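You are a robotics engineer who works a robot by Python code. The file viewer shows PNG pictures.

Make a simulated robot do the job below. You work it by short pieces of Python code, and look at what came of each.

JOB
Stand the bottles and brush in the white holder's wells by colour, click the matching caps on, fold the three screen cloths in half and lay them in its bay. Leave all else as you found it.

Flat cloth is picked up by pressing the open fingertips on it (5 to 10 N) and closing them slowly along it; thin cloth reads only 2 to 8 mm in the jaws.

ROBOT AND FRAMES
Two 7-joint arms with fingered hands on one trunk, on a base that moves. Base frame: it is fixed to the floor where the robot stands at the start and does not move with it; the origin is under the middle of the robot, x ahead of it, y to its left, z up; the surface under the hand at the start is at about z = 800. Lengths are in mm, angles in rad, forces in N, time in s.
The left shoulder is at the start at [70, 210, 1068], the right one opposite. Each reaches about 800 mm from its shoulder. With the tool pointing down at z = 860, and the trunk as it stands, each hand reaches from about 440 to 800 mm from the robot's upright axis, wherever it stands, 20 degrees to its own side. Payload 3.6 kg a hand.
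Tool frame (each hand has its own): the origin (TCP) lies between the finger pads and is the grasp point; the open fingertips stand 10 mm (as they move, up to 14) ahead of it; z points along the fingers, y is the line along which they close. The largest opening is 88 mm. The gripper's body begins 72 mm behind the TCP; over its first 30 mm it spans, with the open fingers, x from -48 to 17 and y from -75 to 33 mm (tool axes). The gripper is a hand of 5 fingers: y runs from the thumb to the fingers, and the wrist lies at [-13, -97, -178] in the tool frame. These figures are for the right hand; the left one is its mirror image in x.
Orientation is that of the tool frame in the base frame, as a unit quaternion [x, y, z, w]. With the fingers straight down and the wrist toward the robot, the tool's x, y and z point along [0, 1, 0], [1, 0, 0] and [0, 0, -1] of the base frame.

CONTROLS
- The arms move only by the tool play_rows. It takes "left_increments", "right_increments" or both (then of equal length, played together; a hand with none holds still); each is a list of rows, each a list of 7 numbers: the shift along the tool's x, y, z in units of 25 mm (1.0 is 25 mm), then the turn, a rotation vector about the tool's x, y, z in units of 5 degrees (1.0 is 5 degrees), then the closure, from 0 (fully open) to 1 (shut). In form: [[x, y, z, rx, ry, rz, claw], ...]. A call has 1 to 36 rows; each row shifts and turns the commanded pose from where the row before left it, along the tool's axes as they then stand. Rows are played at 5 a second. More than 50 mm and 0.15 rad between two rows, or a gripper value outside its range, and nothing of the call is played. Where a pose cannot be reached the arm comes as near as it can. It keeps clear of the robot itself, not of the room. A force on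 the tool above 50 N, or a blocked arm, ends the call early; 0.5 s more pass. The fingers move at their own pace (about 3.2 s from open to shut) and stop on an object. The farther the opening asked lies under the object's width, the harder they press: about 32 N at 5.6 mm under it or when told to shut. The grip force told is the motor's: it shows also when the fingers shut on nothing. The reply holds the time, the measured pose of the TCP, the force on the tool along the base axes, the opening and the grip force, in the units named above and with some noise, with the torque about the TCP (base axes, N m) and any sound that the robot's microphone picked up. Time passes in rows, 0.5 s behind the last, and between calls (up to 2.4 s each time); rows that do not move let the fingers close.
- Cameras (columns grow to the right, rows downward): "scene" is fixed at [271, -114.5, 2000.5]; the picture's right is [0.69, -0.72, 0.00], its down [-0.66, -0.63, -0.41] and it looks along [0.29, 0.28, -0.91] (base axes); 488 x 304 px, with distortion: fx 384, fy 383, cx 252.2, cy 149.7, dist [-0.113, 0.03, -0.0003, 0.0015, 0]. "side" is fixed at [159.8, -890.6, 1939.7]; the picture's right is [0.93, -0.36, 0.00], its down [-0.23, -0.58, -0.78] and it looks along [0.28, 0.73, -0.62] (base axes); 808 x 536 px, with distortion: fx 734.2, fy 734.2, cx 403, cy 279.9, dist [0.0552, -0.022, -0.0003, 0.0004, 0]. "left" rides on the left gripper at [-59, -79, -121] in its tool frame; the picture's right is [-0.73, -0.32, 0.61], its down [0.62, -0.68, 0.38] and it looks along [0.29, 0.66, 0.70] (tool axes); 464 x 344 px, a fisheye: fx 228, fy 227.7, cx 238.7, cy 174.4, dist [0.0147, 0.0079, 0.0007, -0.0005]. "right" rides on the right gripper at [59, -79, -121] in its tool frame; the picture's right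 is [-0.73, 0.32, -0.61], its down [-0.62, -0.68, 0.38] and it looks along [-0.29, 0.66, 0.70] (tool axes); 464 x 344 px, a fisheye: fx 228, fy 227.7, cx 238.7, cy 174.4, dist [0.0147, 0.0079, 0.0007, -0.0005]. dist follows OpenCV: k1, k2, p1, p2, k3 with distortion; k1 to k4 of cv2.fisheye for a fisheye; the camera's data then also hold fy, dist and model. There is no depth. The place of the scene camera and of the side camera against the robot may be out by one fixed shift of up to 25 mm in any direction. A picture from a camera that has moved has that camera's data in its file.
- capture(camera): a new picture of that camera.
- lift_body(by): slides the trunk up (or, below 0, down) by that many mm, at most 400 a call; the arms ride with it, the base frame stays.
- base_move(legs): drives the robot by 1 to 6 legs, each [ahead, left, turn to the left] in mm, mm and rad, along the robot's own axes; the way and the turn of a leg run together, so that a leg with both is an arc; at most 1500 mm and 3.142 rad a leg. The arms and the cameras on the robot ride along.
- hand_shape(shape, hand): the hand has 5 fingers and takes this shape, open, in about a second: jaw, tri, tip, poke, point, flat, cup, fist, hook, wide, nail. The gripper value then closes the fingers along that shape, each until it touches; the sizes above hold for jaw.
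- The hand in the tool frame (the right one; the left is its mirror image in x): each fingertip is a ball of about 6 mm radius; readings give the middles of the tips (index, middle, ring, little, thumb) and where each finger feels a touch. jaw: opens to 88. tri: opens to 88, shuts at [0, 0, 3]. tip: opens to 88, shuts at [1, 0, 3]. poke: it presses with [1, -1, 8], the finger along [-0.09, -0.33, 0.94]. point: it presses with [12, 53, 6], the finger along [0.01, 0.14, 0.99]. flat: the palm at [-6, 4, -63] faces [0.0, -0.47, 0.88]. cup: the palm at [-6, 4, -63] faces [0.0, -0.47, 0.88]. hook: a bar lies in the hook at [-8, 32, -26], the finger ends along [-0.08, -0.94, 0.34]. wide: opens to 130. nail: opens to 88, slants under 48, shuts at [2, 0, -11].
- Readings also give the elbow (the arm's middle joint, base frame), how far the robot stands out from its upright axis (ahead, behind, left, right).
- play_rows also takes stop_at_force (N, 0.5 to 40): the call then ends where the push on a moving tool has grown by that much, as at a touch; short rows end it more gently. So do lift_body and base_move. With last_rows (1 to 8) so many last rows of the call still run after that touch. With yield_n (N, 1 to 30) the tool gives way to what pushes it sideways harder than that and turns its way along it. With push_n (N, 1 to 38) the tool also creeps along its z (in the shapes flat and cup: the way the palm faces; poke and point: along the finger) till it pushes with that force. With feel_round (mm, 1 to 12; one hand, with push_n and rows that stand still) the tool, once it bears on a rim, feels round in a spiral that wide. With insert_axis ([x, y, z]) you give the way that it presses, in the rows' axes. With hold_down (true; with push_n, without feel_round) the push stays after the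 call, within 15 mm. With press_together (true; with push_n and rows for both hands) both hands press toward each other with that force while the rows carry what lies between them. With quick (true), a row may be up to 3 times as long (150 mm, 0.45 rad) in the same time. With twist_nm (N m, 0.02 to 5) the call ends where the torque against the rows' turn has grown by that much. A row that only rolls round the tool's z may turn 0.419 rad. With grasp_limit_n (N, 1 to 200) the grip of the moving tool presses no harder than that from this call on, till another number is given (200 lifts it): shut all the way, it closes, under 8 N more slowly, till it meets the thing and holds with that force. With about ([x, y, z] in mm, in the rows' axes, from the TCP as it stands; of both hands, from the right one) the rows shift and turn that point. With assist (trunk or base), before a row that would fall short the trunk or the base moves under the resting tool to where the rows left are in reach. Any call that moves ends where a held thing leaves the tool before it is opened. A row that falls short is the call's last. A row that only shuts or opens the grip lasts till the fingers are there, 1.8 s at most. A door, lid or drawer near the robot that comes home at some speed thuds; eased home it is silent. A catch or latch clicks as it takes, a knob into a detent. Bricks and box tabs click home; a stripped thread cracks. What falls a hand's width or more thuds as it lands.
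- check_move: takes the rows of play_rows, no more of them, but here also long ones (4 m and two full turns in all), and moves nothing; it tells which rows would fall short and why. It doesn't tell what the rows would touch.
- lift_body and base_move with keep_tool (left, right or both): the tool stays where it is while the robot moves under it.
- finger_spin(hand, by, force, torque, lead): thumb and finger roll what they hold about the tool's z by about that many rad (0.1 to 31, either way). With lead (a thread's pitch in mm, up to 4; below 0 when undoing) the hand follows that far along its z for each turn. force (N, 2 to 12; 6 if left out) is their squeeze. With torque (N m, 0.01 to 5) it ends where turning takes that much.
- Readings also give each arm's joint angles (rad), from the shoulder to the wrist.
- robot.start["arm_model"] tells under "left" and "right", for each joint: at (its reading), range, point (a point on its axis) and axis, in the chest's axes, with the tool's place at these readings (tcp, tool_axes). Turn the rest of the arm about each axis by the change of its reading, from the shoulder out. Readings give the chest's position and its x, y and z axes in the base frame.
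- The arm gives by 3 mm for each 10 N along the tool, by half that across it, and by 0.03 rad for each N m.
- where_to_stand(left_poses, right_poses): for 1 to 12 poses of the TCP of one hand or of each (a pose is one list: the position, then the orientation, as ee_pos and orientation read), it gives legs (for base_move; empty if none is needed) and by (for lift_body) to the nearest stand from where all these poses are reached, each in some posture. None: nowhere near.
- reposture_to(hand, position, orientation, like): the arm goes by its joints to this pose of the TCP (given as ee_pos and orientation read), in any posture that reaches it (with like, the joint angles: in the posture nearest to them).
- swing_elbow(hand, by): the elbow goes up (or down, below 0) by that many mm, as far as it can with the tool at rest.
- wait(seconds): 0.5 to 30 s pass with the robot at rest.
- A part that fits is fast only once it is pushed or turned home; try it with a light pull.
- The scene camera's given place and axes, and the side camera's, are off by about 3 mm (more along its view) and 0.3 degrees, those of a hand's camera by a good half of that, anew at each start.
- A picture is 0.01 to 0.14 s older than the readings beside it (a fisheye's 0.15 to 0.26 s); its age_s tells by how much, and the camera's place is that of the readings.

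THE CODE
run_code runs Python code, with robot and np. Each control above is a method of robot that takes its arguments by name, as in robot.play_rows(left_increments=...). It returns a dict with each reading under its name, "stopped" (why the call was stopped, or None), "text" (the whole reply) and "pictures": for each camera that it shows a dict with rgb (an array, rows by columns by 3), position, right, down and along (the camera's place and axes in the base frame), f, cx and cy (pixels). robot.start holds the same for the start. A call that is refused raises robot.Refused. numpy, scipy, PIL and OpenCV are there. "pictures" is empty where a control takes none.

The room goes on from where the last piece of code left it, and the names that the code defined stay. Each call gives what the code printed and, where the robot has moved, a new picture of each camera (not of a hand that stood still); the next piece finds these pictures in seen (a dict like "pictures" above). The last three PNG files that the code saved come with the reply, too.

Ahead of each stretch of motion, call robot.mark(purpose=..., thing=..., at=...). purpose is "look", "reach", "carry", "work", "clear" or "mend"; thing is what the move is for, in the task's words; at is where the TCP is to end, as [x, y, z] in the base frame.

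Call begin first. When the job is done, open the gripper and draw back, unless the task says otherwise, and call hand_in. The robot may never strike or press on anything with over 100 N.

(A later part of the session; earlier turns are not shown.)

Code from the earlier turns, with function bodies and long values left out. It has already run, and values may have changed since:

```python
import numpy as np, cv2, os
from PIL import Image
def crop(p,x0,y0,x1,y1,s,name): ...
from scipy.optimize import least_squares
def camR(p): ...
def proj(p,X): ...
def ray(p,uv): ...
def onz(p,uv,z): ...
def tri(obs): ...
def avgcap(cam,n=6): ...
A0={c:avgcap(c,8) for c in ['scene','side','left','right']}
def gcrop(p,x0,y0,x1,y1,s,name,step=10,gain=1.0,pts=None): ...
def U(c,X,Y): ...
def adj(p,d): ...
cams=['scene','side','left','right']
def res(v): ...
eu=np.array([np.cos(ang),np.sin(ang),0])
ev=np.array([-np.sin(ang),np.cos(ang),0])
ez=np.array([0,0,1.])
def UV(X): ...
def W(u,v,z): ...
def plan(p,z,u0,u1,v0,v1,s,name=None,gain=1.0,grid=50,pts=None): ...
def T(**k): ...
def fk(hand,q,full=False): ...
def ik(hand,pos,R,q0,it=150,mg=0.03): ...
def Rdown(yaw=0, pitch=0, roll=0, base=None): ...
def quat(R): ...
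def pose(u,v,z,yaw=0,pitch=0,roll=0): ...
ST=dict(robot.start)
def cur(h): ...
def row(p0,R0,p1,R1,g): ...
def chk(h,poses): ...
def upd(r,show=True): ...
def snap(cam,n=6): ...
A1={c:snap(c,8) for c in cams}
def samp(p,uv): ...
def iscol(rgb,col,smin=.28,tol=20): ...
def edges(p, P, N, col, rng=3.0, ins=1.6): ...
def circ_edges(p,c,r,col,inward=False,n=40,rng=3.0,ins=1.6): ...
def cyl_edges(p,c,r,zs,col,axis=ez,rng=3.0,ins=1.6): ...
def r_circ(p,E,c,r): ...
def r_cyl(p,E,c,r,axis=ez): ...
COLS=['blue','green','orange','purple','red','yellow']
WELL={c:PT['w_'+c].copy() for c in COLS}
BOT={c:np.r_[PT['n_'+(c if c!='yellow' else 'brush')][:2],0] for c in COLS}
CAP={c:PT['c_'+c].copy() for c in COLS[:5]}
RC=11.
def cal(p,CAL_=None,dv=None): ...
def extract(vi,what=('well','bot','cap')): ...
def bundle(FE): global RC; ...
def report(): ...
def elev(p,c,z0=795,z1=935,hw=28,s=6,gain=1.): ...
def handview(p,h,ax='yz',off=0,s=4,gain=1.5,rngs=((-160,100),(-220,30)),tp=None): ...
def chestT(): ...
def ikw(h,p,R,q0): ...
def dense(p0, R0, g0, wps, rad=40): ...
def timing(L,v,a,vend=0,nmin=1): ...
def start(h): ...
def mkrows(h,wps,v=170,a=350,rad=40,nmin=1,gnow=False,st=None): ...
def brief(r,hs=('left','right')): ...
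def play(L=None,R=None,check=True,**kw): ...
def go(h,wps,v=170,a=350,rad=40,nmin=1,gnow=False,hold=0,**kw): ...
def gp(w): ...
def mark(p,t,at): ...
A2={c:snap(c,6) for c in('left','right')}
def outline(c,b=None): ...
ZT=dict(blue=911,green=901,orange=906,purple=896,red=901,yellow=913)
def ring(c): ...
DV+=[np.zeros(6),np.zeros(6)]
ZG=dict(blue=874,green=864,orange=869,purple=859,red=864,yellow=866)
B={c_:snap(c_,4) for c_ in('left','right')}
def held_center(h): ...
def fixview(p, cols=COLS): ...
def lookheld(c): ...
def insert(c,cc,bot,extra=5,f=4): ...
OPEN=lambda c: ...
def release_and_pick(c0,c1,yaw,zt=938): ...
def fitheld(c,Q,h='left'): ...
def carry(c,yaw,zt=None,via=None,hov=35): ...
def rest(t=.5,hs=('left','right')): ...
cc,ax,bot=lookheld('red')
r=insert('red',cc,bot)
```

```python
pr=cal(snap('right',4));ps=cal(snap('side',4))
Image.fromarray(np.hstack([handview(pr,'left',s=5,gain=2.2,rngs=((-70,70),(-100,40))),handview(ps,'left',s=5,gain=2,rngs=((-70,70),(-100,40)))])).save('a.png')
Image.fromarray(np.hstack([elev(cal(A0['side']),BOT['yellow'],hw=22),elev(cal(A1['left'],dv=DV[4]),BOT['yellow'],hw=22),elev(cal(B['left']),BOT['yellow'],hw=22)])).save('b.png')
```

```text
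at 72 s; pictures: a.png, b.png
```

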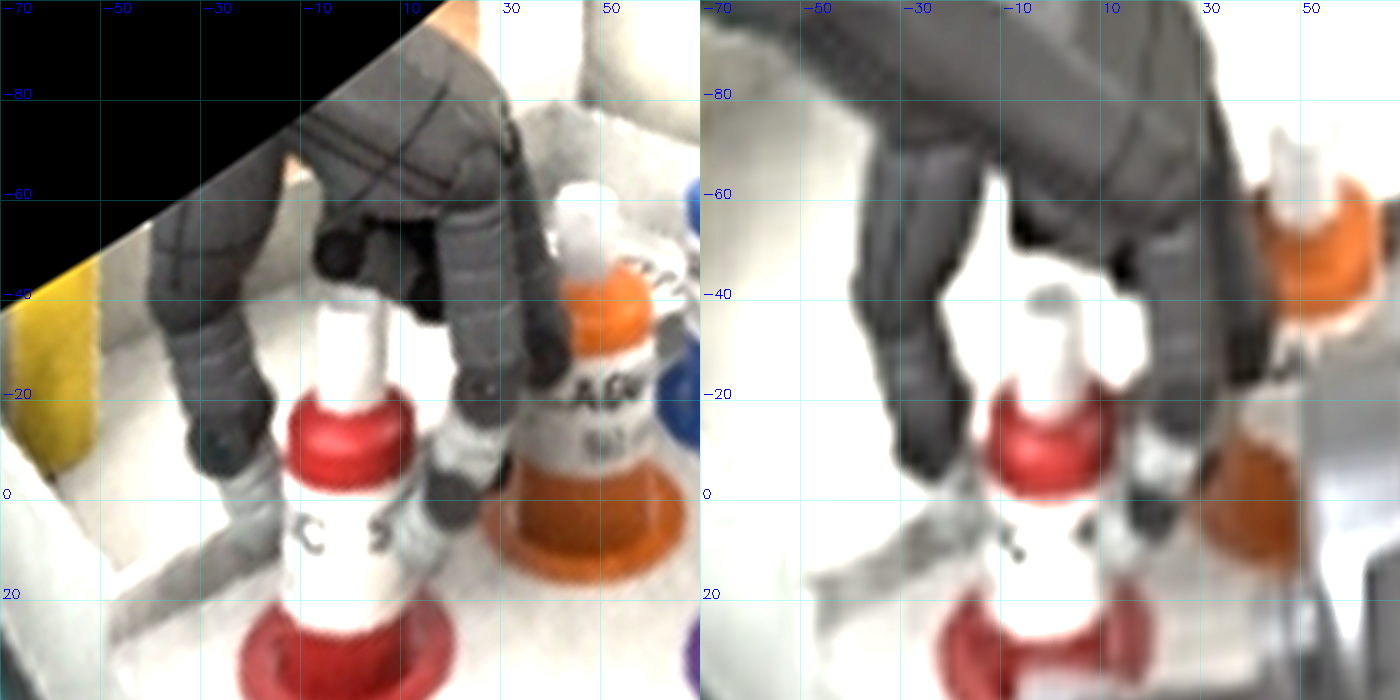

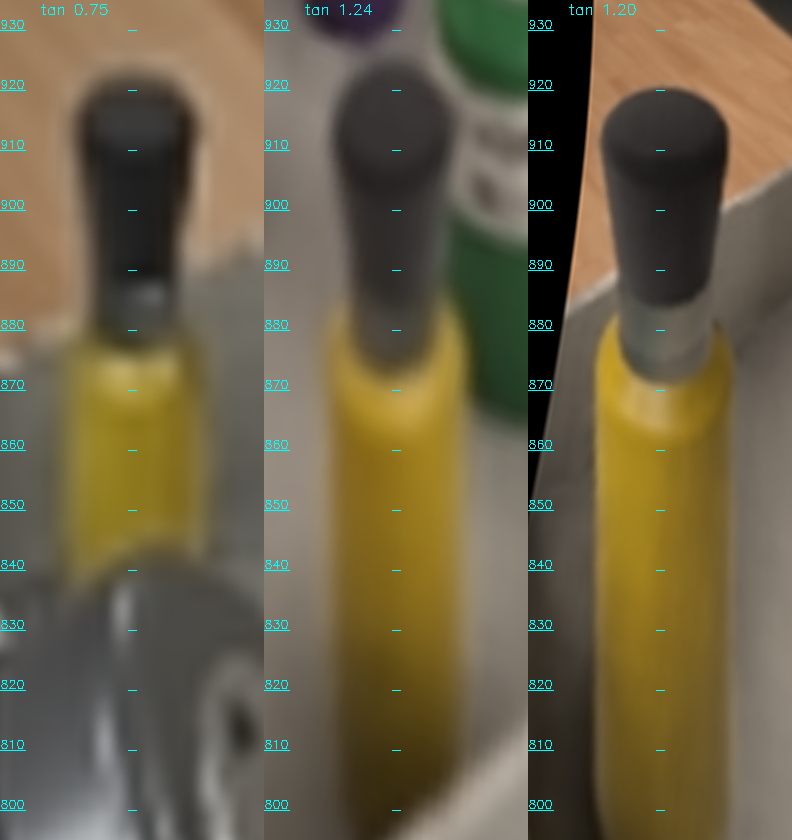

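```python
ZG['yellow']=869
r=release_and_pick('red','yellow',-35,zt=946)
assert not r['stopped'] and 11<ST['left_finger_gap']<22
carry('yellow',-42,zt=980)
rest(hs=('left',))
cc,ax,bot=lookheld('yellow')
```

```text
left uvz [742.1 161.2 863. ] yaw -41.6 tilt 0.1 F [-0.2 -0.1 -0.5] T [-0.02, -0.04, -0.01] gap 38.1 ff 0.0 q [1.53, 0.64, -1.6, 1.79, 1.21, -0.95, 0.55]
   > left_mean force: [0.07, -0.12, -0.44]
   > right_mean force: [2.29, -1.82, -0.06]
   > left joints allow a turn about the tool's z of: [1.396, -2.094]
left uvz [738.7 311.3 869.3] yaw -35.4 tilt 0.3 F [ 0.2 -0.1 -0.5] T [-0.01, 0.01, -0.01] gap 15.0 ff 13.3 q [1.52, 1.02, -1.57, 1.88, 1.34, -0.92, 0.31]
   > left_mean force: [0.49, -0.05, 0.05]
   > left_touch: [[-6.0, 8.8, 3.2], [5.9, 8.2, 3.3], -, -, [-0.3, -11.8, 2.1]]
   > right_mean force: [1.96, -1.4, 0.34]
   > left joints allow a turn about the tool's z of: [1.396, -2.094]
left uvz [742.8  96.2 904.2] yaw -41.7 tilt 0.1 F [-0.   0.4  0. ] T [-0.03, 0.03, -0.02] gap 14.0 ff 15.9 q [1.61, 0.45, -1.57, 1.7, 1.25, -1.03, 0.62]
   > left_touch: [[-4.9, 8.9, 3.3], [5.5, 8.8, 3.3], -, -, [-0.5, -12.4, 1.9]]
   > left joints allow a turn about the tool's z of: [1.396, -1.745]
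left uvz [742.7  96.1 904.1] yaw -41.7 tilt 0.1 F [ 0.   0.1 -0.2] T [-0.01, 0.01, -0.02] gap 14.0 ff 16.1 q [1.61, 0.45, -1.57, 1.7, 1.25, -1.03, 0.62]
   > left_mean force: [0.22, 0.48, -0.31]
   > left_touch: [[-4.8, 8.3, 3.5], [5.3, 9.0, 3.7], -, -, [0.2, -12.0, 2.2]]
   > right_mean force: [1.63, -1.06, -0.02]
[array([ 0.2, -0.1,  1.4,  0.5, -1.5,  2.6]), array([ 0. ,  0.1,  0.1,  0.6, -0.3,  0.3])]
grip off [ 0.8 -0. ] dL 0.6 tilt deg [ 0.7 -1.4] n [27, 42, 15, 18] bottom-well [1.4 0.6 8.2] grip-well [ 2.1 -0.9 69.2]
at 83 s; pictures: scene, left, side, c.png
```

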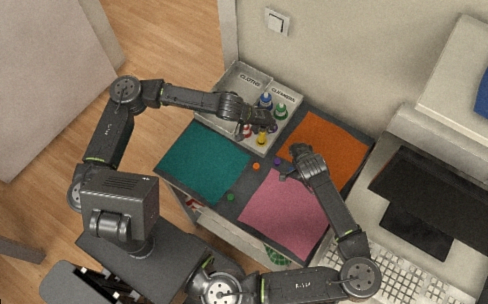

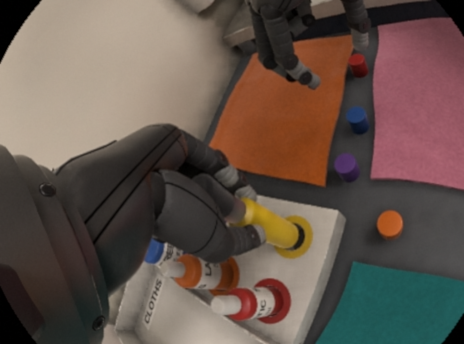

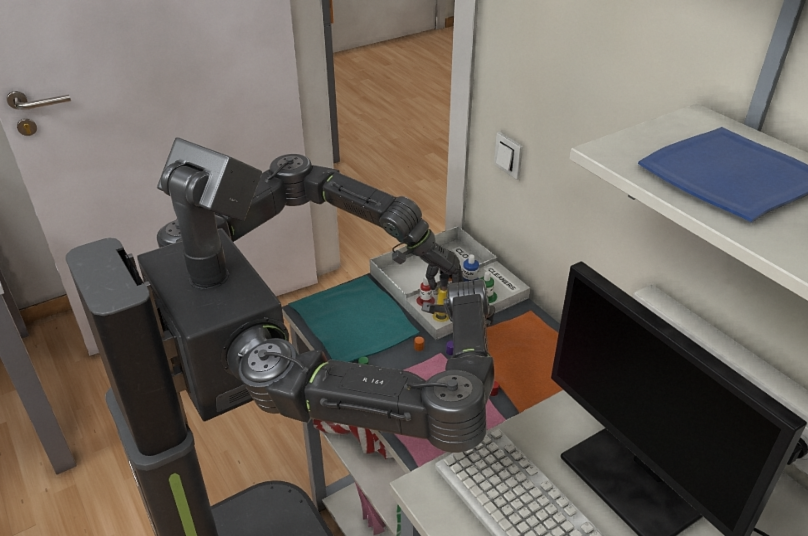

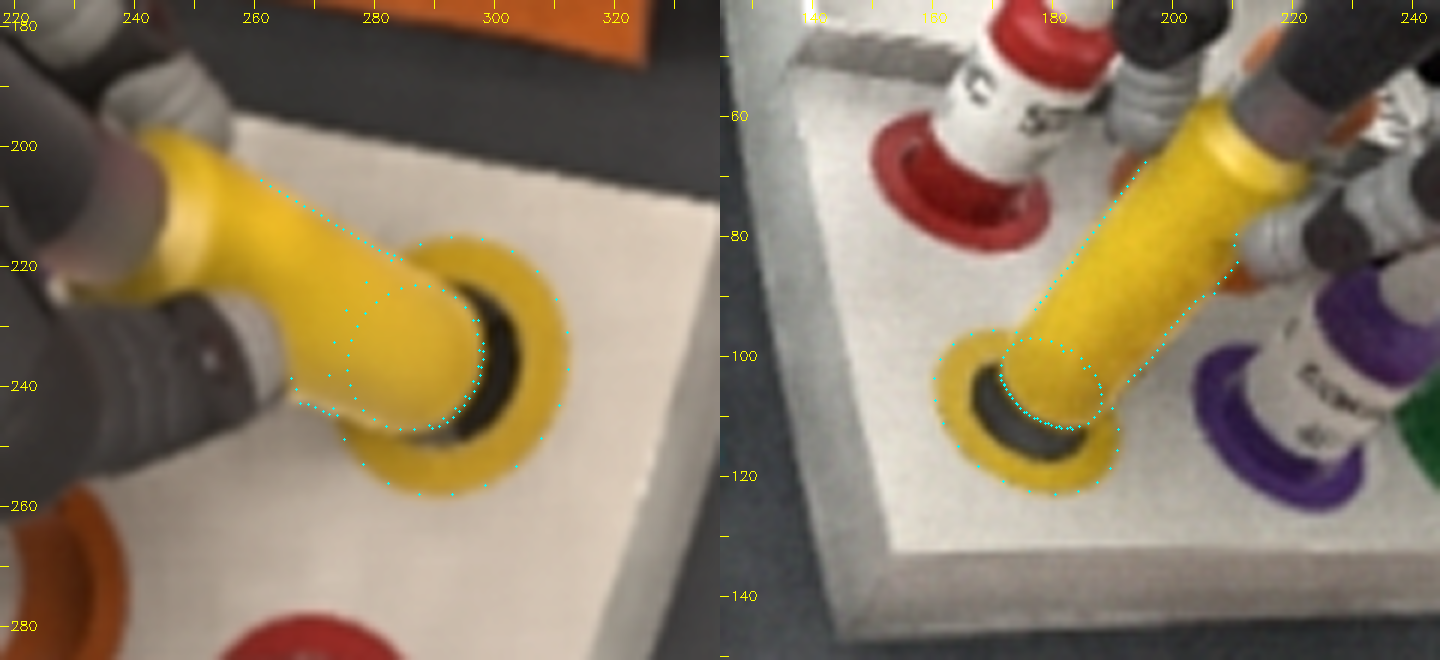

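```python
r=insert('yellow',cc,bot)
```

```text
STOPPED: stopped in row 9 (left hand): the force on the tool changed by as much as was asked; the commanded pose now lies on the row's line, as far along as the tool got
left uvz [741.3  96.3 868.9] yaw -41.7 tilt 0.1 F [ 0.1 -0.1  0.2] T [0.02, 0.01, 0.0] gap 14.7 ff 16.1 q [1.57, 0.45, -1.62, 1.7, 1.18, -0.97, 0.66]
   > left_touch: [[-4.9, 8.6, 3.1], [4.7, 8.7, 3.7], -, -, [-0.1, -13.4, 2.1]]
   > left joints allow a turn about the tool's z of: [1.396, -1.92]
   > stopped in row 9 (left hand): the force on the tool changed by as much as was asked; the commanded pose now lies on the row's line, as far along as the tool got
at 86 s; pictures: scene, left, side
```

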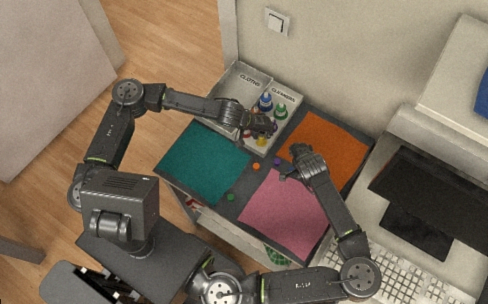

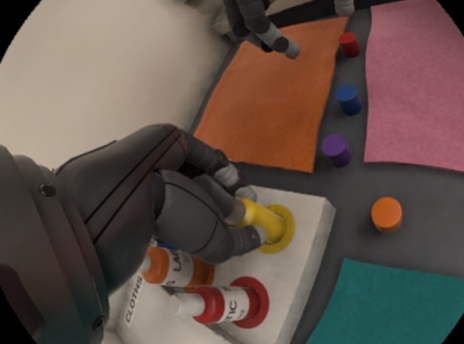

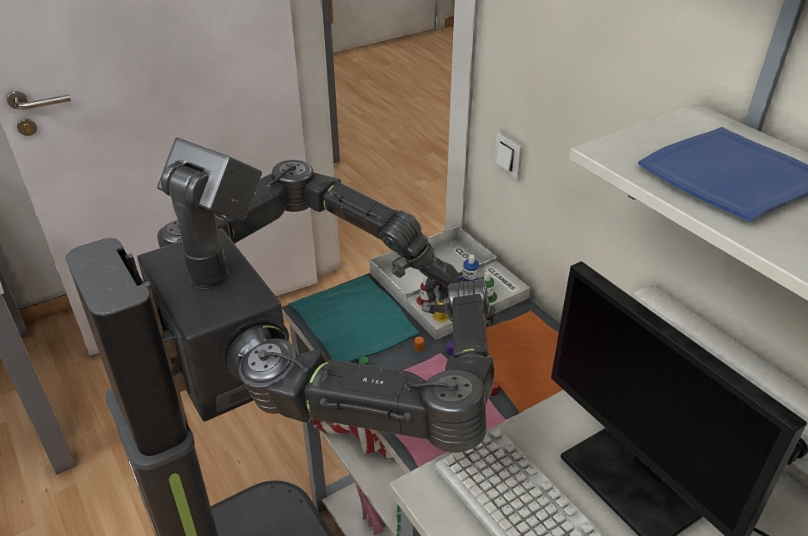

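```python
def virt(h,t,R):
    p0=A2[h];q=dict(p0);M=R@p0['Rt'].T
    q['position']=t+M@(p0['position']-p0['tcp'])
    for k in['right','down','along']:q[k]=M@p0[k]
    return q
NZ=np.array([WELL[c]*[1,1,0]+[0,0,ZT[c]] for c in COLS[:5]])
for u,v,z,yaw in[(835,300,890,-50),(835,300,890,-65),(800,310,890,-65),(780,320,900,-75),(820,310,880,-70)]:
    q=virt('left',W(u,v,z),Rdown(yaw));print((u,v,z,yaw),UV(q['position']),proj(q,NZ).round().tolist(),ikw('left',W(u,v,z),Rdown(yaw),ST['left_joint angles'])[0].round(2).tolist())
for yaw in(0,15,30,45):
  for c in['blue','green','red']:
    q,e,el=ikw('right',WELL[c]*[1,1,0]+[0,0,ZT[c]],Rdown(yaw),ST['right_joint angles']);print(yaw,c,q.round(2).tolist(),round(e,1))
```

```text
(835, 300, 890, -50) [ 739.   322.7 1010.6] [[236.0, 64.0], [254.0, 35.0], [298.0, 46.0], [305.0, 18.0], [374.0, 30.0]] [1.45, 0.71, -1.35, 1.27, 1.66, -1.06, -0.37]
(835, 300, 890, -65) [ 748.2  346.8 1010.6] [[207.0, 84.0], [218.0, 58.0], [262.0, 56.0], [263.0, 34.0], [326.0, 29.0]] [1.4, 0.63, -1.23, 1.1, 1.77, -1.22, -0.75]
(800, 310, 890, -65) [ 713.2  356.8 1010.6] [[186.0, 94.0], [199.0, 68.0], [232.0, 68.0], [239.0, 45.0], [290.0, 41.0]] [1.39, 0.77, -1.27, 1.32, 1.78, -1.18, -0.66]
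(780, 320, 900, -75) [ 702.6  381.1 1020.6] [[167.0, 120.0], [176.0, 96.0], [206.0, 93.0], [210.0, 72.0], [253.0, 63.0]] [1.38, 0.8, -1.22, 1.33, 1.86, -1.3, -0.83]
(820, 310, 880, -70) [ 737.6  364.1 1000.6] [[183.0, 89.0], [194.0, 65.0], [232.0, 58.0], [235.0, 39.0], [290.0, 27.0]] [1.37, 0.67, -1.22, 1.13, 1.8, -1.26, -0.84]
0 blue [1.76, -0.0, -1.86, 0.95, -1.81, 1.08, -2.07] 0.0
0 green [1.76, 0.19, -1.86, 1.14, -1.87, 1.06, -2.06] 0.0
0 red [1.8, 0.22, -1.81, 1.66, -2.02, 1.31, -1.59] 0.0
15 blue [1.74, 0.06, -1.82, 0.98, -1.73, 0.96, -2.37] 0.0
15 green [1.74, 0.25, -1.83, 1.15, -1.77, 0.93, -2.38] 0.0
15 red [1.78, 0.29, -1.78, 1.7, -2.01, 1.15, -1.86] 0.0
30 blue [1.7, 0.1, -1.76, 0.95, -1.59, 0.9, -2.76] 0.0
30 green [1.7, 0.28, -1.77, 1.1, -1.6, 0.87, -2.79] 0.0
30 red [1.77, 0.35, -1.78, 1.69, -1.93, 0.99, -2.16] 0.0
45 blue [1.67, 0.16, -1.69, 1.02, -1.57, 0.86, -2.97] 18.5
45 green [1.68, 0.33, -1.74, 1.17, -1.57, 0.82, -2.97] 22.8
45 red [1.76, 0.38, -1.78, 1.64, -1.75, 0.85, -2.55] 0.0
at 86 s; pictures: none, as the robot has not moved
```

```python
p,R=cur('left');print(UV(p),ST['left_finger_gap'])
mark('clear','brush',W(815,305,895))
play(L=[[0]*6+[OPEN('yellow')]])
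p,R=cur('left');g=OPEN('yellow')
go('left',[(np.r_[p[:2],950],R,g,18),(W(790,250,950),Rdown(-55),g,60),(W(815,305,895),Rdown(-58),g)],v=160)
rest()
A3={c_:snap(c_,6) for c_ in cams}
gcrop(A3['left'],150,0,400,170,5,'a.png',gain=1.3,pts=proj(cal(A3['left']),NZ))
gcrop(A3['right'],120,0,330,150,6,'b.png',gain=1.6,pts=proj(cal(A3['right']),NZ))
```

```text
[741.3  96.3 868.9] 14.7
left uvz [741.3  96.2 868.7] yaw -41.7 tilt 0.1 F [ 0.3 -0.4 -0.5] T [0.02, 0.01, 0.0] gap 35.6 ff 0.1 q [1.57, 0.45, -1.62, 1.7, 1.18, -0.97, 0.66]
   > left_mean force: [0.06, -0.33, 0.06]
   > right_mean force: [1.86, -0.61, -0.26]
   > left joints allow a turn about the tool's z of: [1.396, -1.92]
left uvz [814.9 305.8 895.3] yaw -58.0 tilt 0.1 F [-0.7 -1.3 -0.6] T [0.1, -0.12, 0.05] gap 35.6 ff 0.1 q [1.49, 0.77, -1.41, 1.33, 1.79, -1.08, -0.52]
   > left joints allow a turn about the tool's z of: [0.524, -2.443]
left uvz [814.7 305.7 895.3] yaw -58.1 tilt 0.3 F [-0.7 -1.  -0.6] T [0.05, -0.11, 0.05] gap 35.6 ff 0.0 q [1.49, 0.76, -1.41, 1.33, 1.79, -1.08, -0.52]
right uvz [707.9 -42.  900.6] yaw 39.9 tilt 0.2 F [ 1.6 -1.3 -0.1] T [0.19, 0.13, 0.13] gap 40.6 ff 0.1 q [1.82, 1.01, -1.83, 1.99, -1.68, 0.85, -2.8]
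   > left_mean force: [-0.45, -1.13, -0.34]
   > right_mean force: [1.79, -1.04, 0.05]
at 91 s; pictures: scene, left, side, a.png, b.png
```

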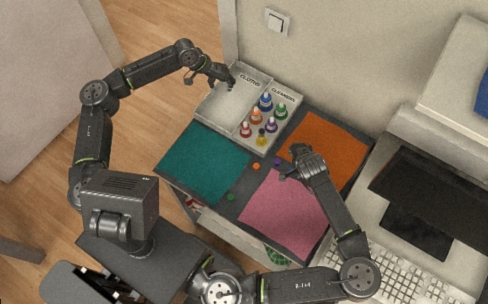

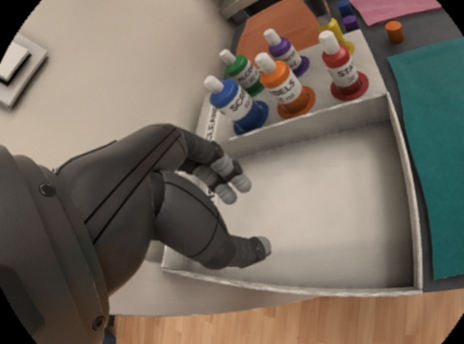

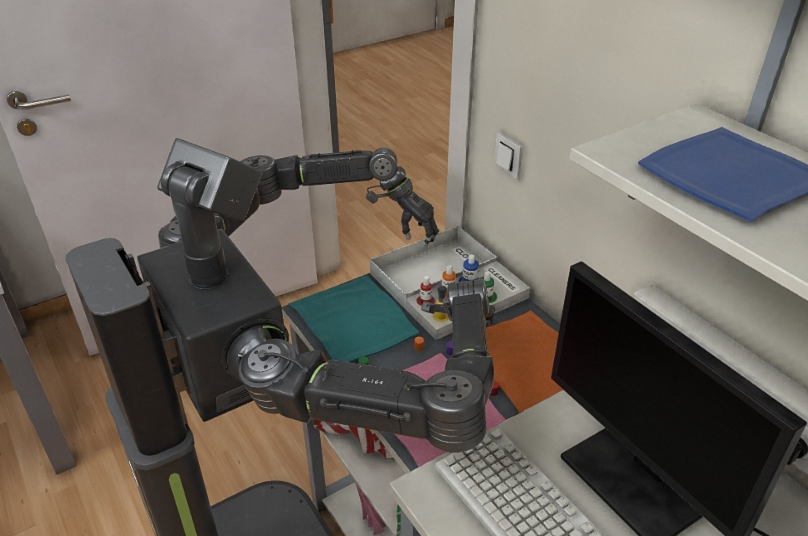

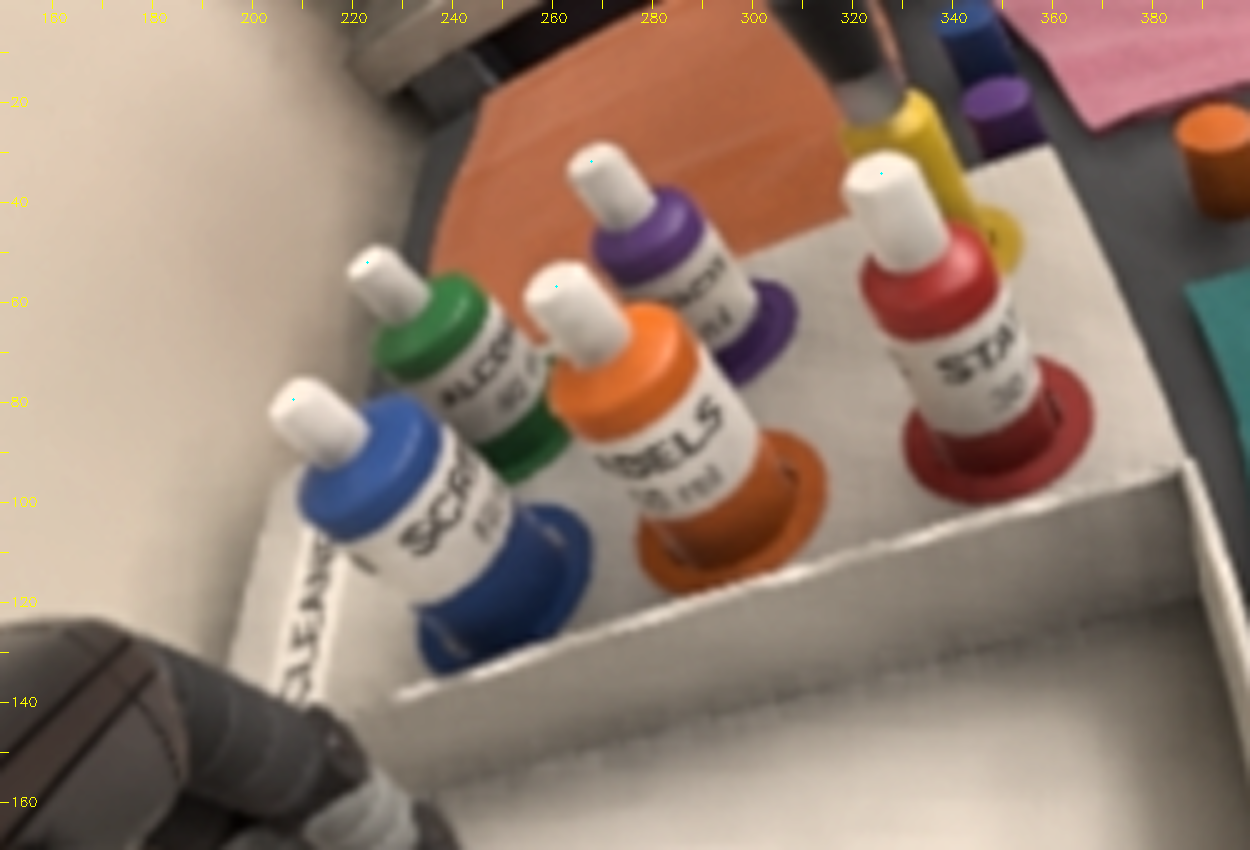

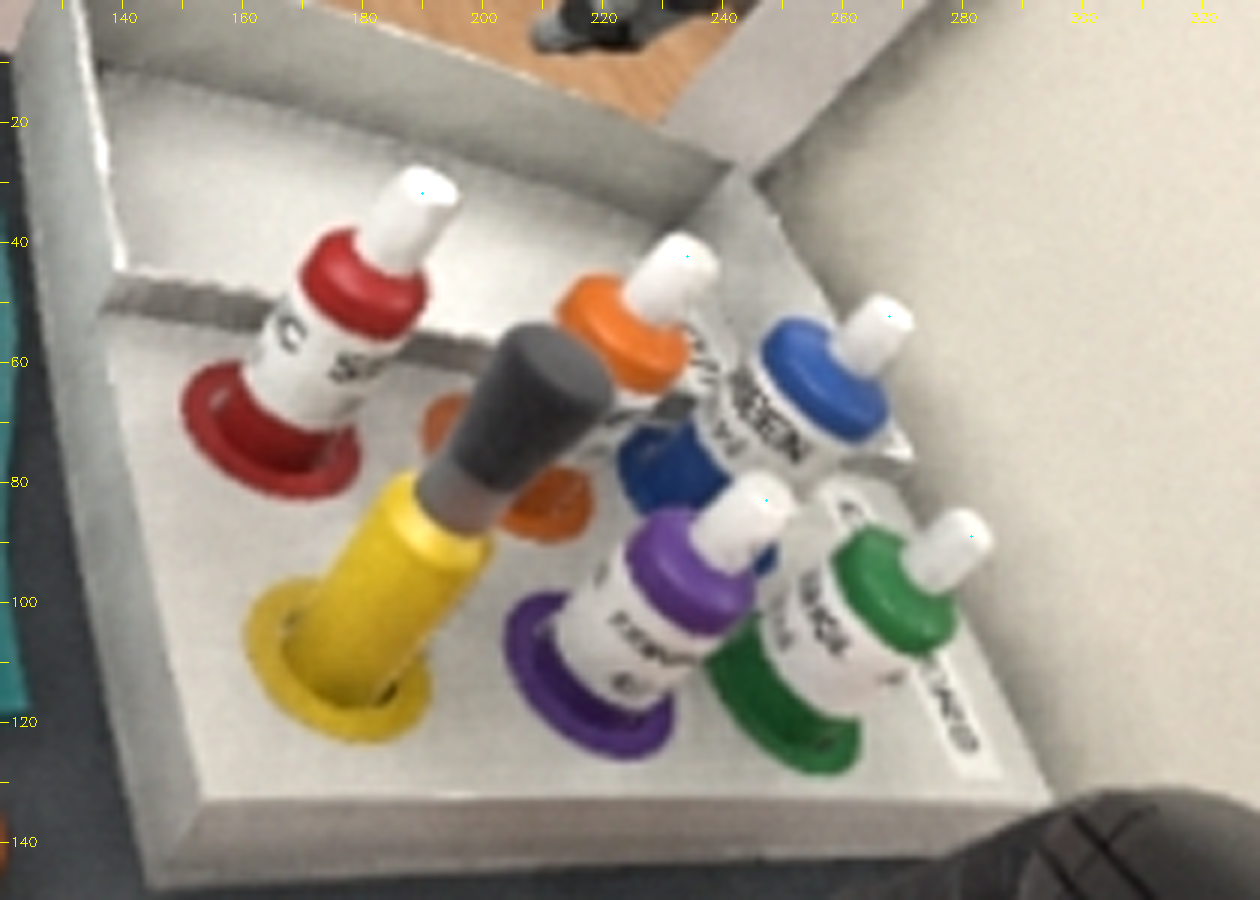

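```python
print(UV(cur('left')[0]),UV(cur('right')[0]),ST['time'])
Q=[fixview(A3['left']),fixview(A3['right'])];print([q['dv']*[1,1,1,1e3,1e3,1e3] for q in Q])
NOZ={};RN=6.7
def fitnoz(c,Q,x0):
    x=np.r_[x0,RN]
    for it in range(3):
        Es=[cyl_edges(q,x[:3],x[3],np.arange(-13,-2,1.),None,rng=2.5 if it==0 else 1.5) for q in Q];Et=[]
        for q in Q:
            E=circ_edges(q,x[:3],x[3]-.7,None,n=40,rng=2.5);X=onz(q,E,x[2])-x[:3];w=x[:3]-q['position'];w[2]=0
            Et.append(E[(X@w)/np.linalg.norm(X,axis=1)/np.linalg.norm(w)>.6])
        f=lambda x:np.concatenate([r_cyl(q,E,x[:3],x[3])/.25 for q,E in zip(Q,Es) if len(E)]+[r_circ(q,E,x[:3],x[3]-.7)/.5 for q,E in zip(Q,Et) if len(E)]+[(x[:3]-x0)/3])
        x=least_squares(f,x,loss='cauchy').x
    return x,[np.vstack([a,b]) for a,b in zip(Es,Et)]
pts=[[],[]]
for c in COLS[:5]:
    x,Es=fitnoz(c,Q,WELL[c]*[1,1,0]+[0,0,ZT[c]+1]);NOZ[c]=x[:3];print(c,UV(x[:3]),'rel well',(UV(x[:3])-UV(WELL[c]))[:2],'r %.2f'%x[3],[len(E) for E in Es])
    for k in(0,1):pts[k].append(Es[k])
gcrop(Q[0],190,15,350,110,8,'a.png',gain=1.2,pts=np.vstack(pts[0]))
gcrop(Q[1],160,15,300,115,8,'b.png',gain=1.4,pts=np.vstack(pts[1]))
# blue cap as the right camera sees it
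q=Q[1]
for c in['blue','purple','orange','red']:
    E=circ_edges(q,CAP[c],RC,c,rng=3);X=onz(q,E,CAP[c][2])-CAP[c];w=CAP[c]-q['position'];w[2]=0;E=E[(X@w)/np.linalg.norm(X,axis=1)/np.linalg.norm(w)>0.05]
    s_=least_squares(lambda d:r_circ(q,E,CAP[c]+[d[0],d[1],0],RC),[0,0],loss='soft_l1',f_scale=.3);print(c,UV(CAP[c]),UV(np.r_[s_.x,0]),len(E))
```

```text
[814.7 305.7 895.3] [707.9 -42.  900.6] 90.9
[array([-0. ,  0. ,  0.9, -1.6,  0.8,  2.2]), array([-0.2,  0.2,  0.1,  0.6,  0.1, -0.8])]
blue [868.7 160.1 912.6] rel well [0.5 0. ] r 7.07 [33, 36]
green [868.2  98.5 902.8] rel well [0.1 1.2] r 7.10 [33, 33]
orange [805.2 159.6 907.7] rel well [ 0.8 -0.4] r 7.29 [33, 32]
purple [804.5  97.7 898. ] rel well [0.2 0.4] r 7.18 [34, 33]
red [741.5 160.8 902.9] rel well [0.9 0.5] r 7.17 [27, 32]
blue [708.  -39.5 826.1] [ 0.5 -0.3  0. ] 19
purple [711.4  17.3 826.1] [ 0.2 -0.2  0. ] 19
orange [659.5  66.5 826.1] [0.2 0.1 0. ] 20
red [ 714.1 -126.9  826.1] [ 0.1 -0.1  0. ] 19
at 91 s; pictures: a.png, b.png
```

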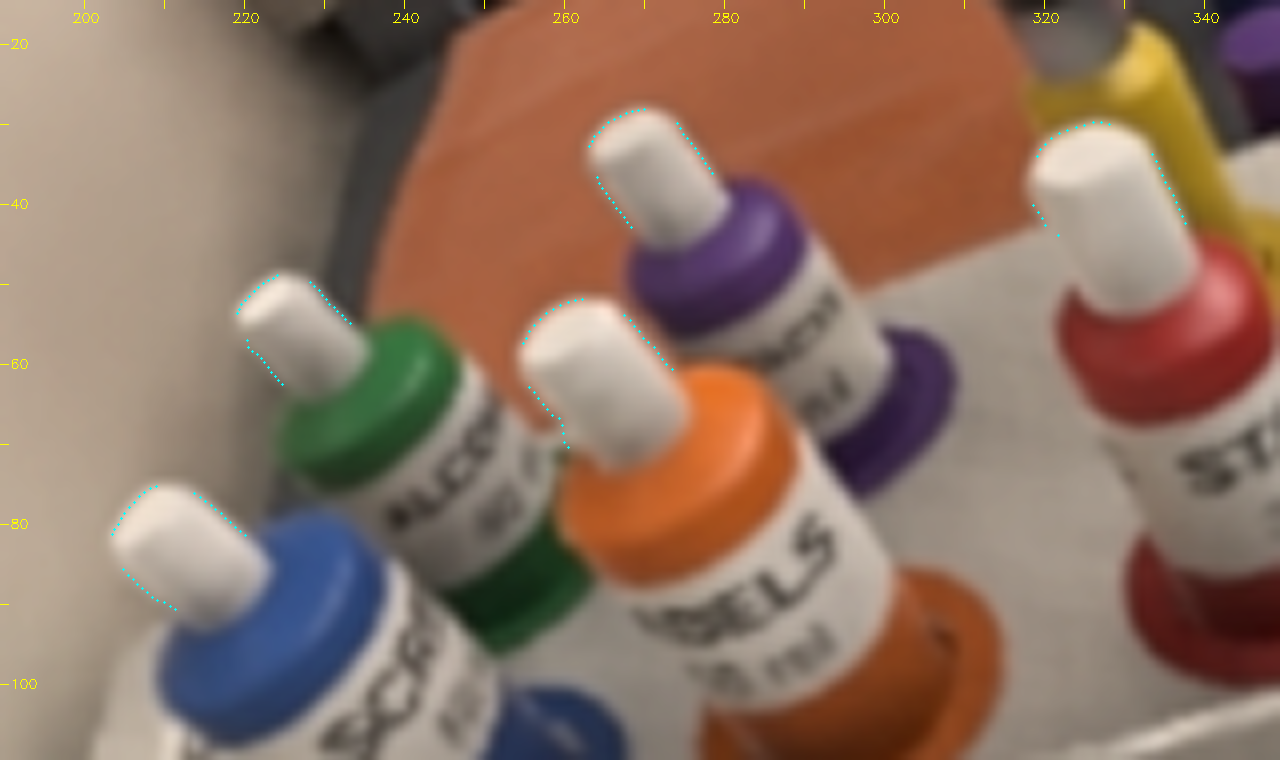

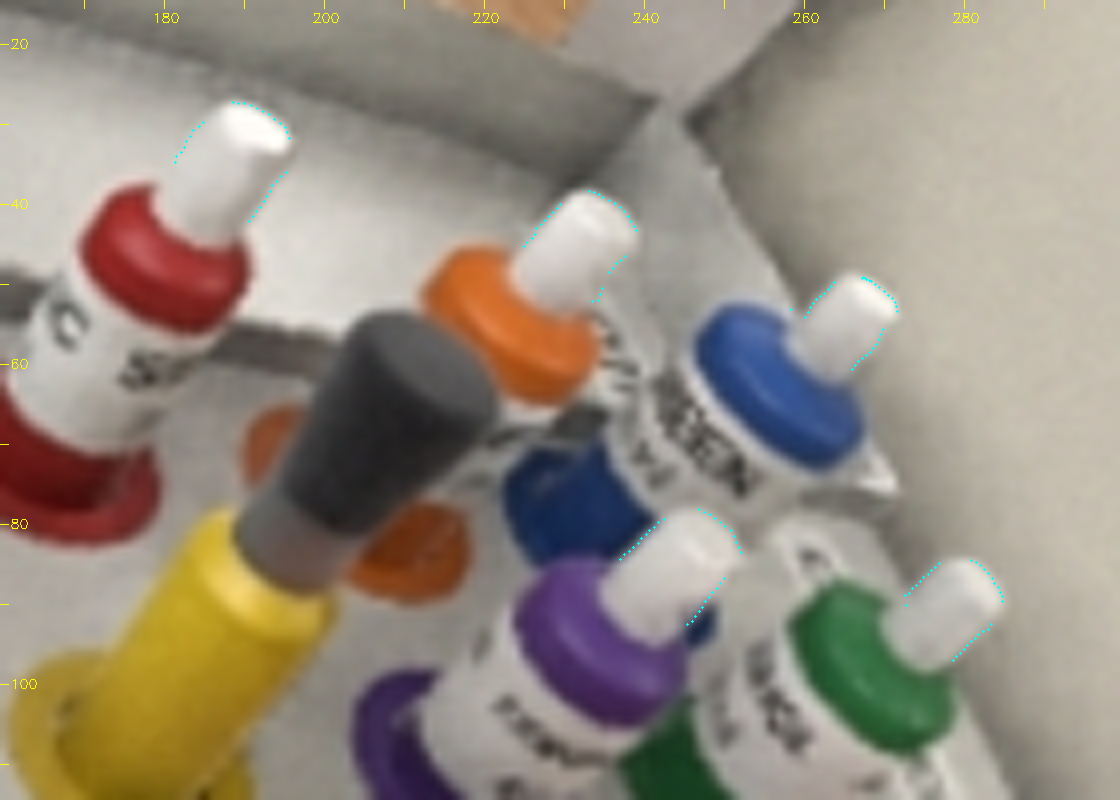

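```python
OC=1-36/86.2;ZC=816.5
pg=CAP['blue']*[1,1,0]+[0,0,ZC]+Rdown(22)@[0,.8,0]
mark('reach','blue cap',pg)
rows=mkrows('right',[(pg+[0,0,35],Rdown(22),OC,15),(pg,Rdown(22),OC)],v=110)
r=play(R=rows+[[0]*6+[OC],[0]*6+[1.]],grasp_limit_n=26)
print(ST['right_fingertips'])
q=snap('right',4)
t_=np.linspace(0,2*np.pi,30);DD=np.stack([np.cos(t_),np.sin(t_),0*t_],1)
gcrop(q,160,150,280,270,8,'a.png',gain=2,pts=proj(cal(q),np.vstack([CAP['blue']+RC*DD,CAP['blue']+RC*DD-[0,0,23.5]])))
```

```text
right uvz [708.5 -39.3 816.3] yaw 22.3 tilt 0.2 F [ 0.7 -1.1  0.5] T [0.14, 0.08, 0.09] gap 10.2 ff 21.6 q [1.64, 0.96, -1.89, 2.04, -2.18, 0.86, -2.19]
   > left_mean force: [-0.43, -1.09, -0.45]
   > right_mean force: [1.26, -1.03, 0.22]
   > right_touch: [[7.5, 8.2, 4.1], [-5.8, 7.3, 3.7], -, -, [0.1, -10.7, 1.9]]
   > right joints allow a turn about the tool's z of: [2.094, -0.349]
[[8.7, 10.9, 4.1], [-8.3, 10.1, 2.6], [-20.5, -6.3, -50.2], [-30.0, -5.9, -56.0], [-0.7, -15.1, 1.6]]
at 95 s; pictures: scene, right, side, a.png
```

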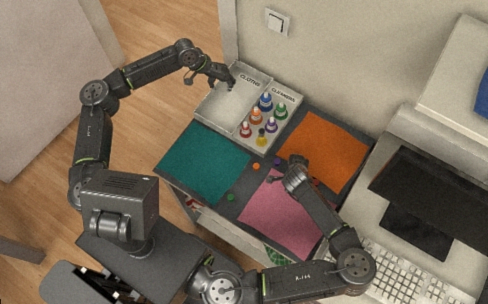

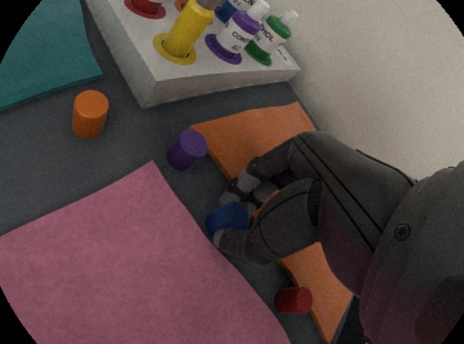

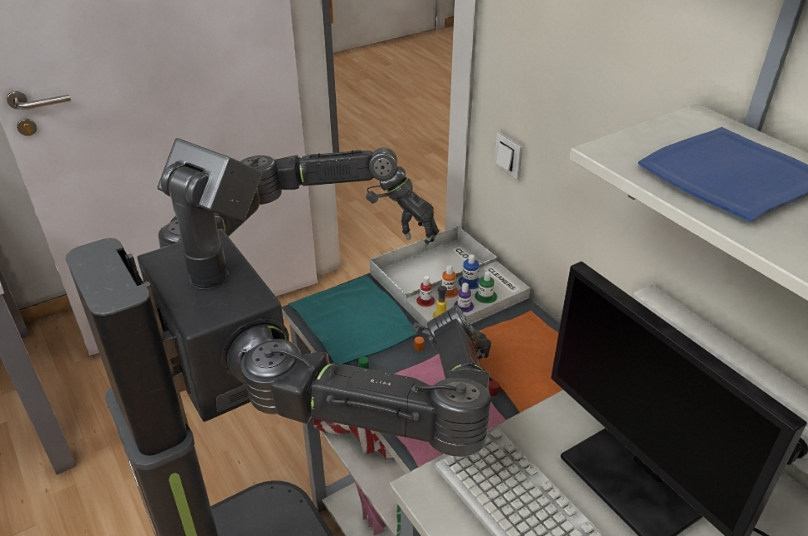

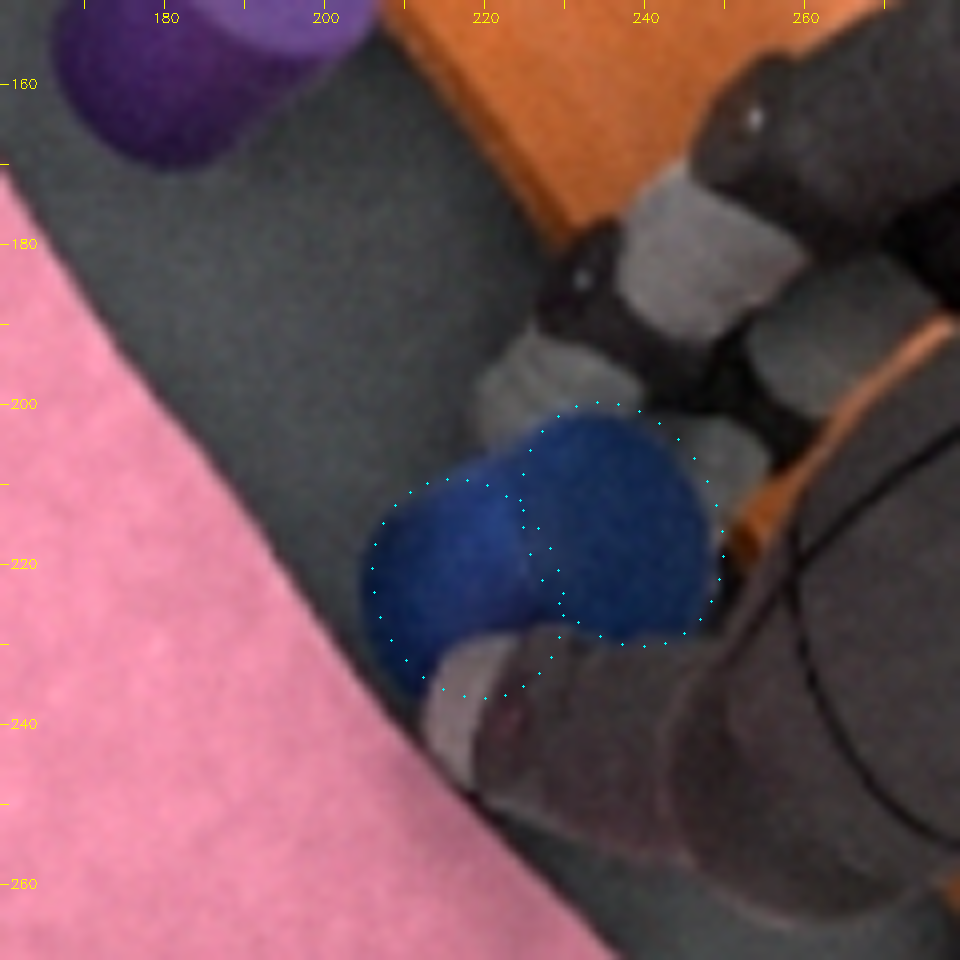

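```python
HC=23.5
def carrycap(c,yaw,zt=958,corr=np.zeros(3),via=[]):
    p,R=cur('right');R1=Rdown(yaw);tp=NOZ[c]+[0,0,14+7]+R1@[0,1.,0]+corr
    mark('carry',c+' cap',NOZ[c]+[0,0,-3])
    d=tp-p;d[2]=0;d/=np.linalg.norm(d)
    wp=[(p+[0,0,40],R,1.,20)]+via+[(np.r_[(p+d*25)[:2],zt],R1,1.,45),(np.r_[tp[:2],zt],R1,1.,16),(tp,R1,1.)]
    r=go('right',wp,v=170);rest(hs=('right',));return r
def fitcap(c,Q):
    t,R=cur('right');c0=t+R@[0,-1.,2.];x=np.zeros(5+len(Q))
    def model(x):
        ax=-R[:,2]+x[2]*eu+x[3]*ev;ax/=np.linalg.norm(ax);cc=c0+x[0]*eu+x[1]*ev+x[4]*ez;return cc,ax,cc-ax*HC/2,cc+ax*HC/2
    def r_c(q,E,c_,ax,r):
        a=np.cross(ax,eu);a/=np.linalg.norm(a);b=np.cross(ax,a);R_=ray(q,E);X=q['position']+R_*(((c_-q['position'])@ax)/(R_@ax))[:,None]
        D=X-c_;D/=np.linalg.norm(D,axis=1)[:,None];P=proj(q,c_+r*D);T_=proj(q,c_+r*D+.1*np.cross(ax,D))-P;N=np.stack([T_[:,1],-T_[:,0]],1);N/=np.linalg.norm(N,axis=1)[:,None]
        return ((E-P)*N).sum(1)
    for it in range(3):
        cc,ax,bot,top=model(x);rg=3.5 if it==0 else 2
        Es=[cyl_edges(q,cc,RC,np.arange(-10,10.1,1.25),c,axis=ax,rng=rg) for q in Q];Eb=[];Et=[]
        for q in Q:
            for ce,sg,out in((bot,1,Eb),(top,-1,Et)):
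                E=circ_edges(q,ce,RC,c,n=48,rng=rg)
                if len(E):
                    X=onz(q,E,ce[2])-ce;w=q['position']-ce;w[2]=0;E=E[sg*(X@w)/np.linalg.norm(X,axis=1)/np.linalg.norm(w)>.2]
                out.append(E)
        def f(x):
            cc,ax,bot,top=model(x);o=[x[:2]/1.5,x[2:4]/.04,x[4:5]/2,x[5:]/.2]
            for i,q in enumerate(Q):
                if len(Es[i]):o.append(r_cyl(q,Es[i],cc,RC+x[5+i],ax)/.4)
                if len(Eb[i]):o.append(r_c(q,Eb[i],bot,ax,RC+x[5+i])/.4)
                if len(Et[i]):o.append(r_c(q,Et[i],top,ax,RC+x[5+i])/.4)
            return np.concatenate(o)
        x=least_squares(f,x,loss='cauchy').x
    cc,ax,bot,top=model(x)
    return cc,ax,bot,top,[np.vstack(e) for e in zip(Es,Eb,Et)],x
def lookcap(c,renoz=True):
    Q=[fixview(snap(k,5)) for k in('left','right')]
    print('dv',[q.get('dv',np.zeros(6))*[1,1,1,1e3,1e3,1e3] for q in Q])
    cc,ax,bot,top,Es,x=fitcap(c,Q)
    print('cap off',x[[0,1,4]].round(2),'tilt',np.degrees([ax@eu,ax@ev]).round(1),'n',[len(e) for e in Es],'bottom-nozzle',(UV(bot)-UV(NOZ[c])).round(2))
    ims=[]
    for q,E,g in zip(Q,Es,(1.3,2.0)):
        u,v=proj(q,bot)[0].astype(int);x0=max(0,u-40);y0=max(0,v-40)
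        gcrop(q,x0,y0,x0+80,y0+80,9,'t.png',gain=g,pts=np.vstack([proj(q,bot+RC*DD),proj(q,top+RC*DD),proj(q,NOZ[c]+7*DD),proj(q,NOZ[c]+7*DD-[0,0,17])]));ims.append(np.array(Image.open('t.png')));os.remove('t.png')
    Image.fromarray(np.hstack(ims)).save('c.png')
    return cc,ax,bot,Q
carrycap('blue',18)
cc,ax,bot,Q=lookcap('blue')
```

```text
STOPPED: stopped in row 8 (right hand): the held thing left the tool; the commanded pose is now the measured one
right uvz [759.7  25.3 958.5] yaw 17.9 tilt 0.2 F [ 0.7 -1.4  0. ] T [0.16, 0.03, 0.09] gap 0.0 ff 2.9 q [1.89, 0.69, -1.76, 1.81, -1.82, 1.09, -2.24]
   > right joints allow a turn about the tool's z of: [1.571, -0.349]
   > heard: thud, thud
   > stopped in row 8 (right hand): the held thing left the tool; the commanded pose is now the measured one
right uvz [759.7  25.5 958. ] yaw 17.9 tilt 0.0 F [ 0.6 -1.4 -0.1] T [0.16, 0.04, 0.07] gap 0.0 ff 2.5 q [1.89, 0.69, -1.76, 1.81, -1.83, 1.09, -2.23]
   > left_mean force: [-0.49, -0.76, -0.69]
   > right_mean force: [0.93, -0.91, -0.01]
dv [array([ 0.1, -0.2,  0.8, -1.3, -0.4,  1. ]), array([-0.2,  0.1, -0.1,  0.7,  0.6, -0.6])]
cap off [0. 0. 0.] tilt [0. 0.] n [0, 0] bottom-nozzle [-110.  -134.9   31.6]
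at 97 s; pictures: scene, right, side, c.png
```

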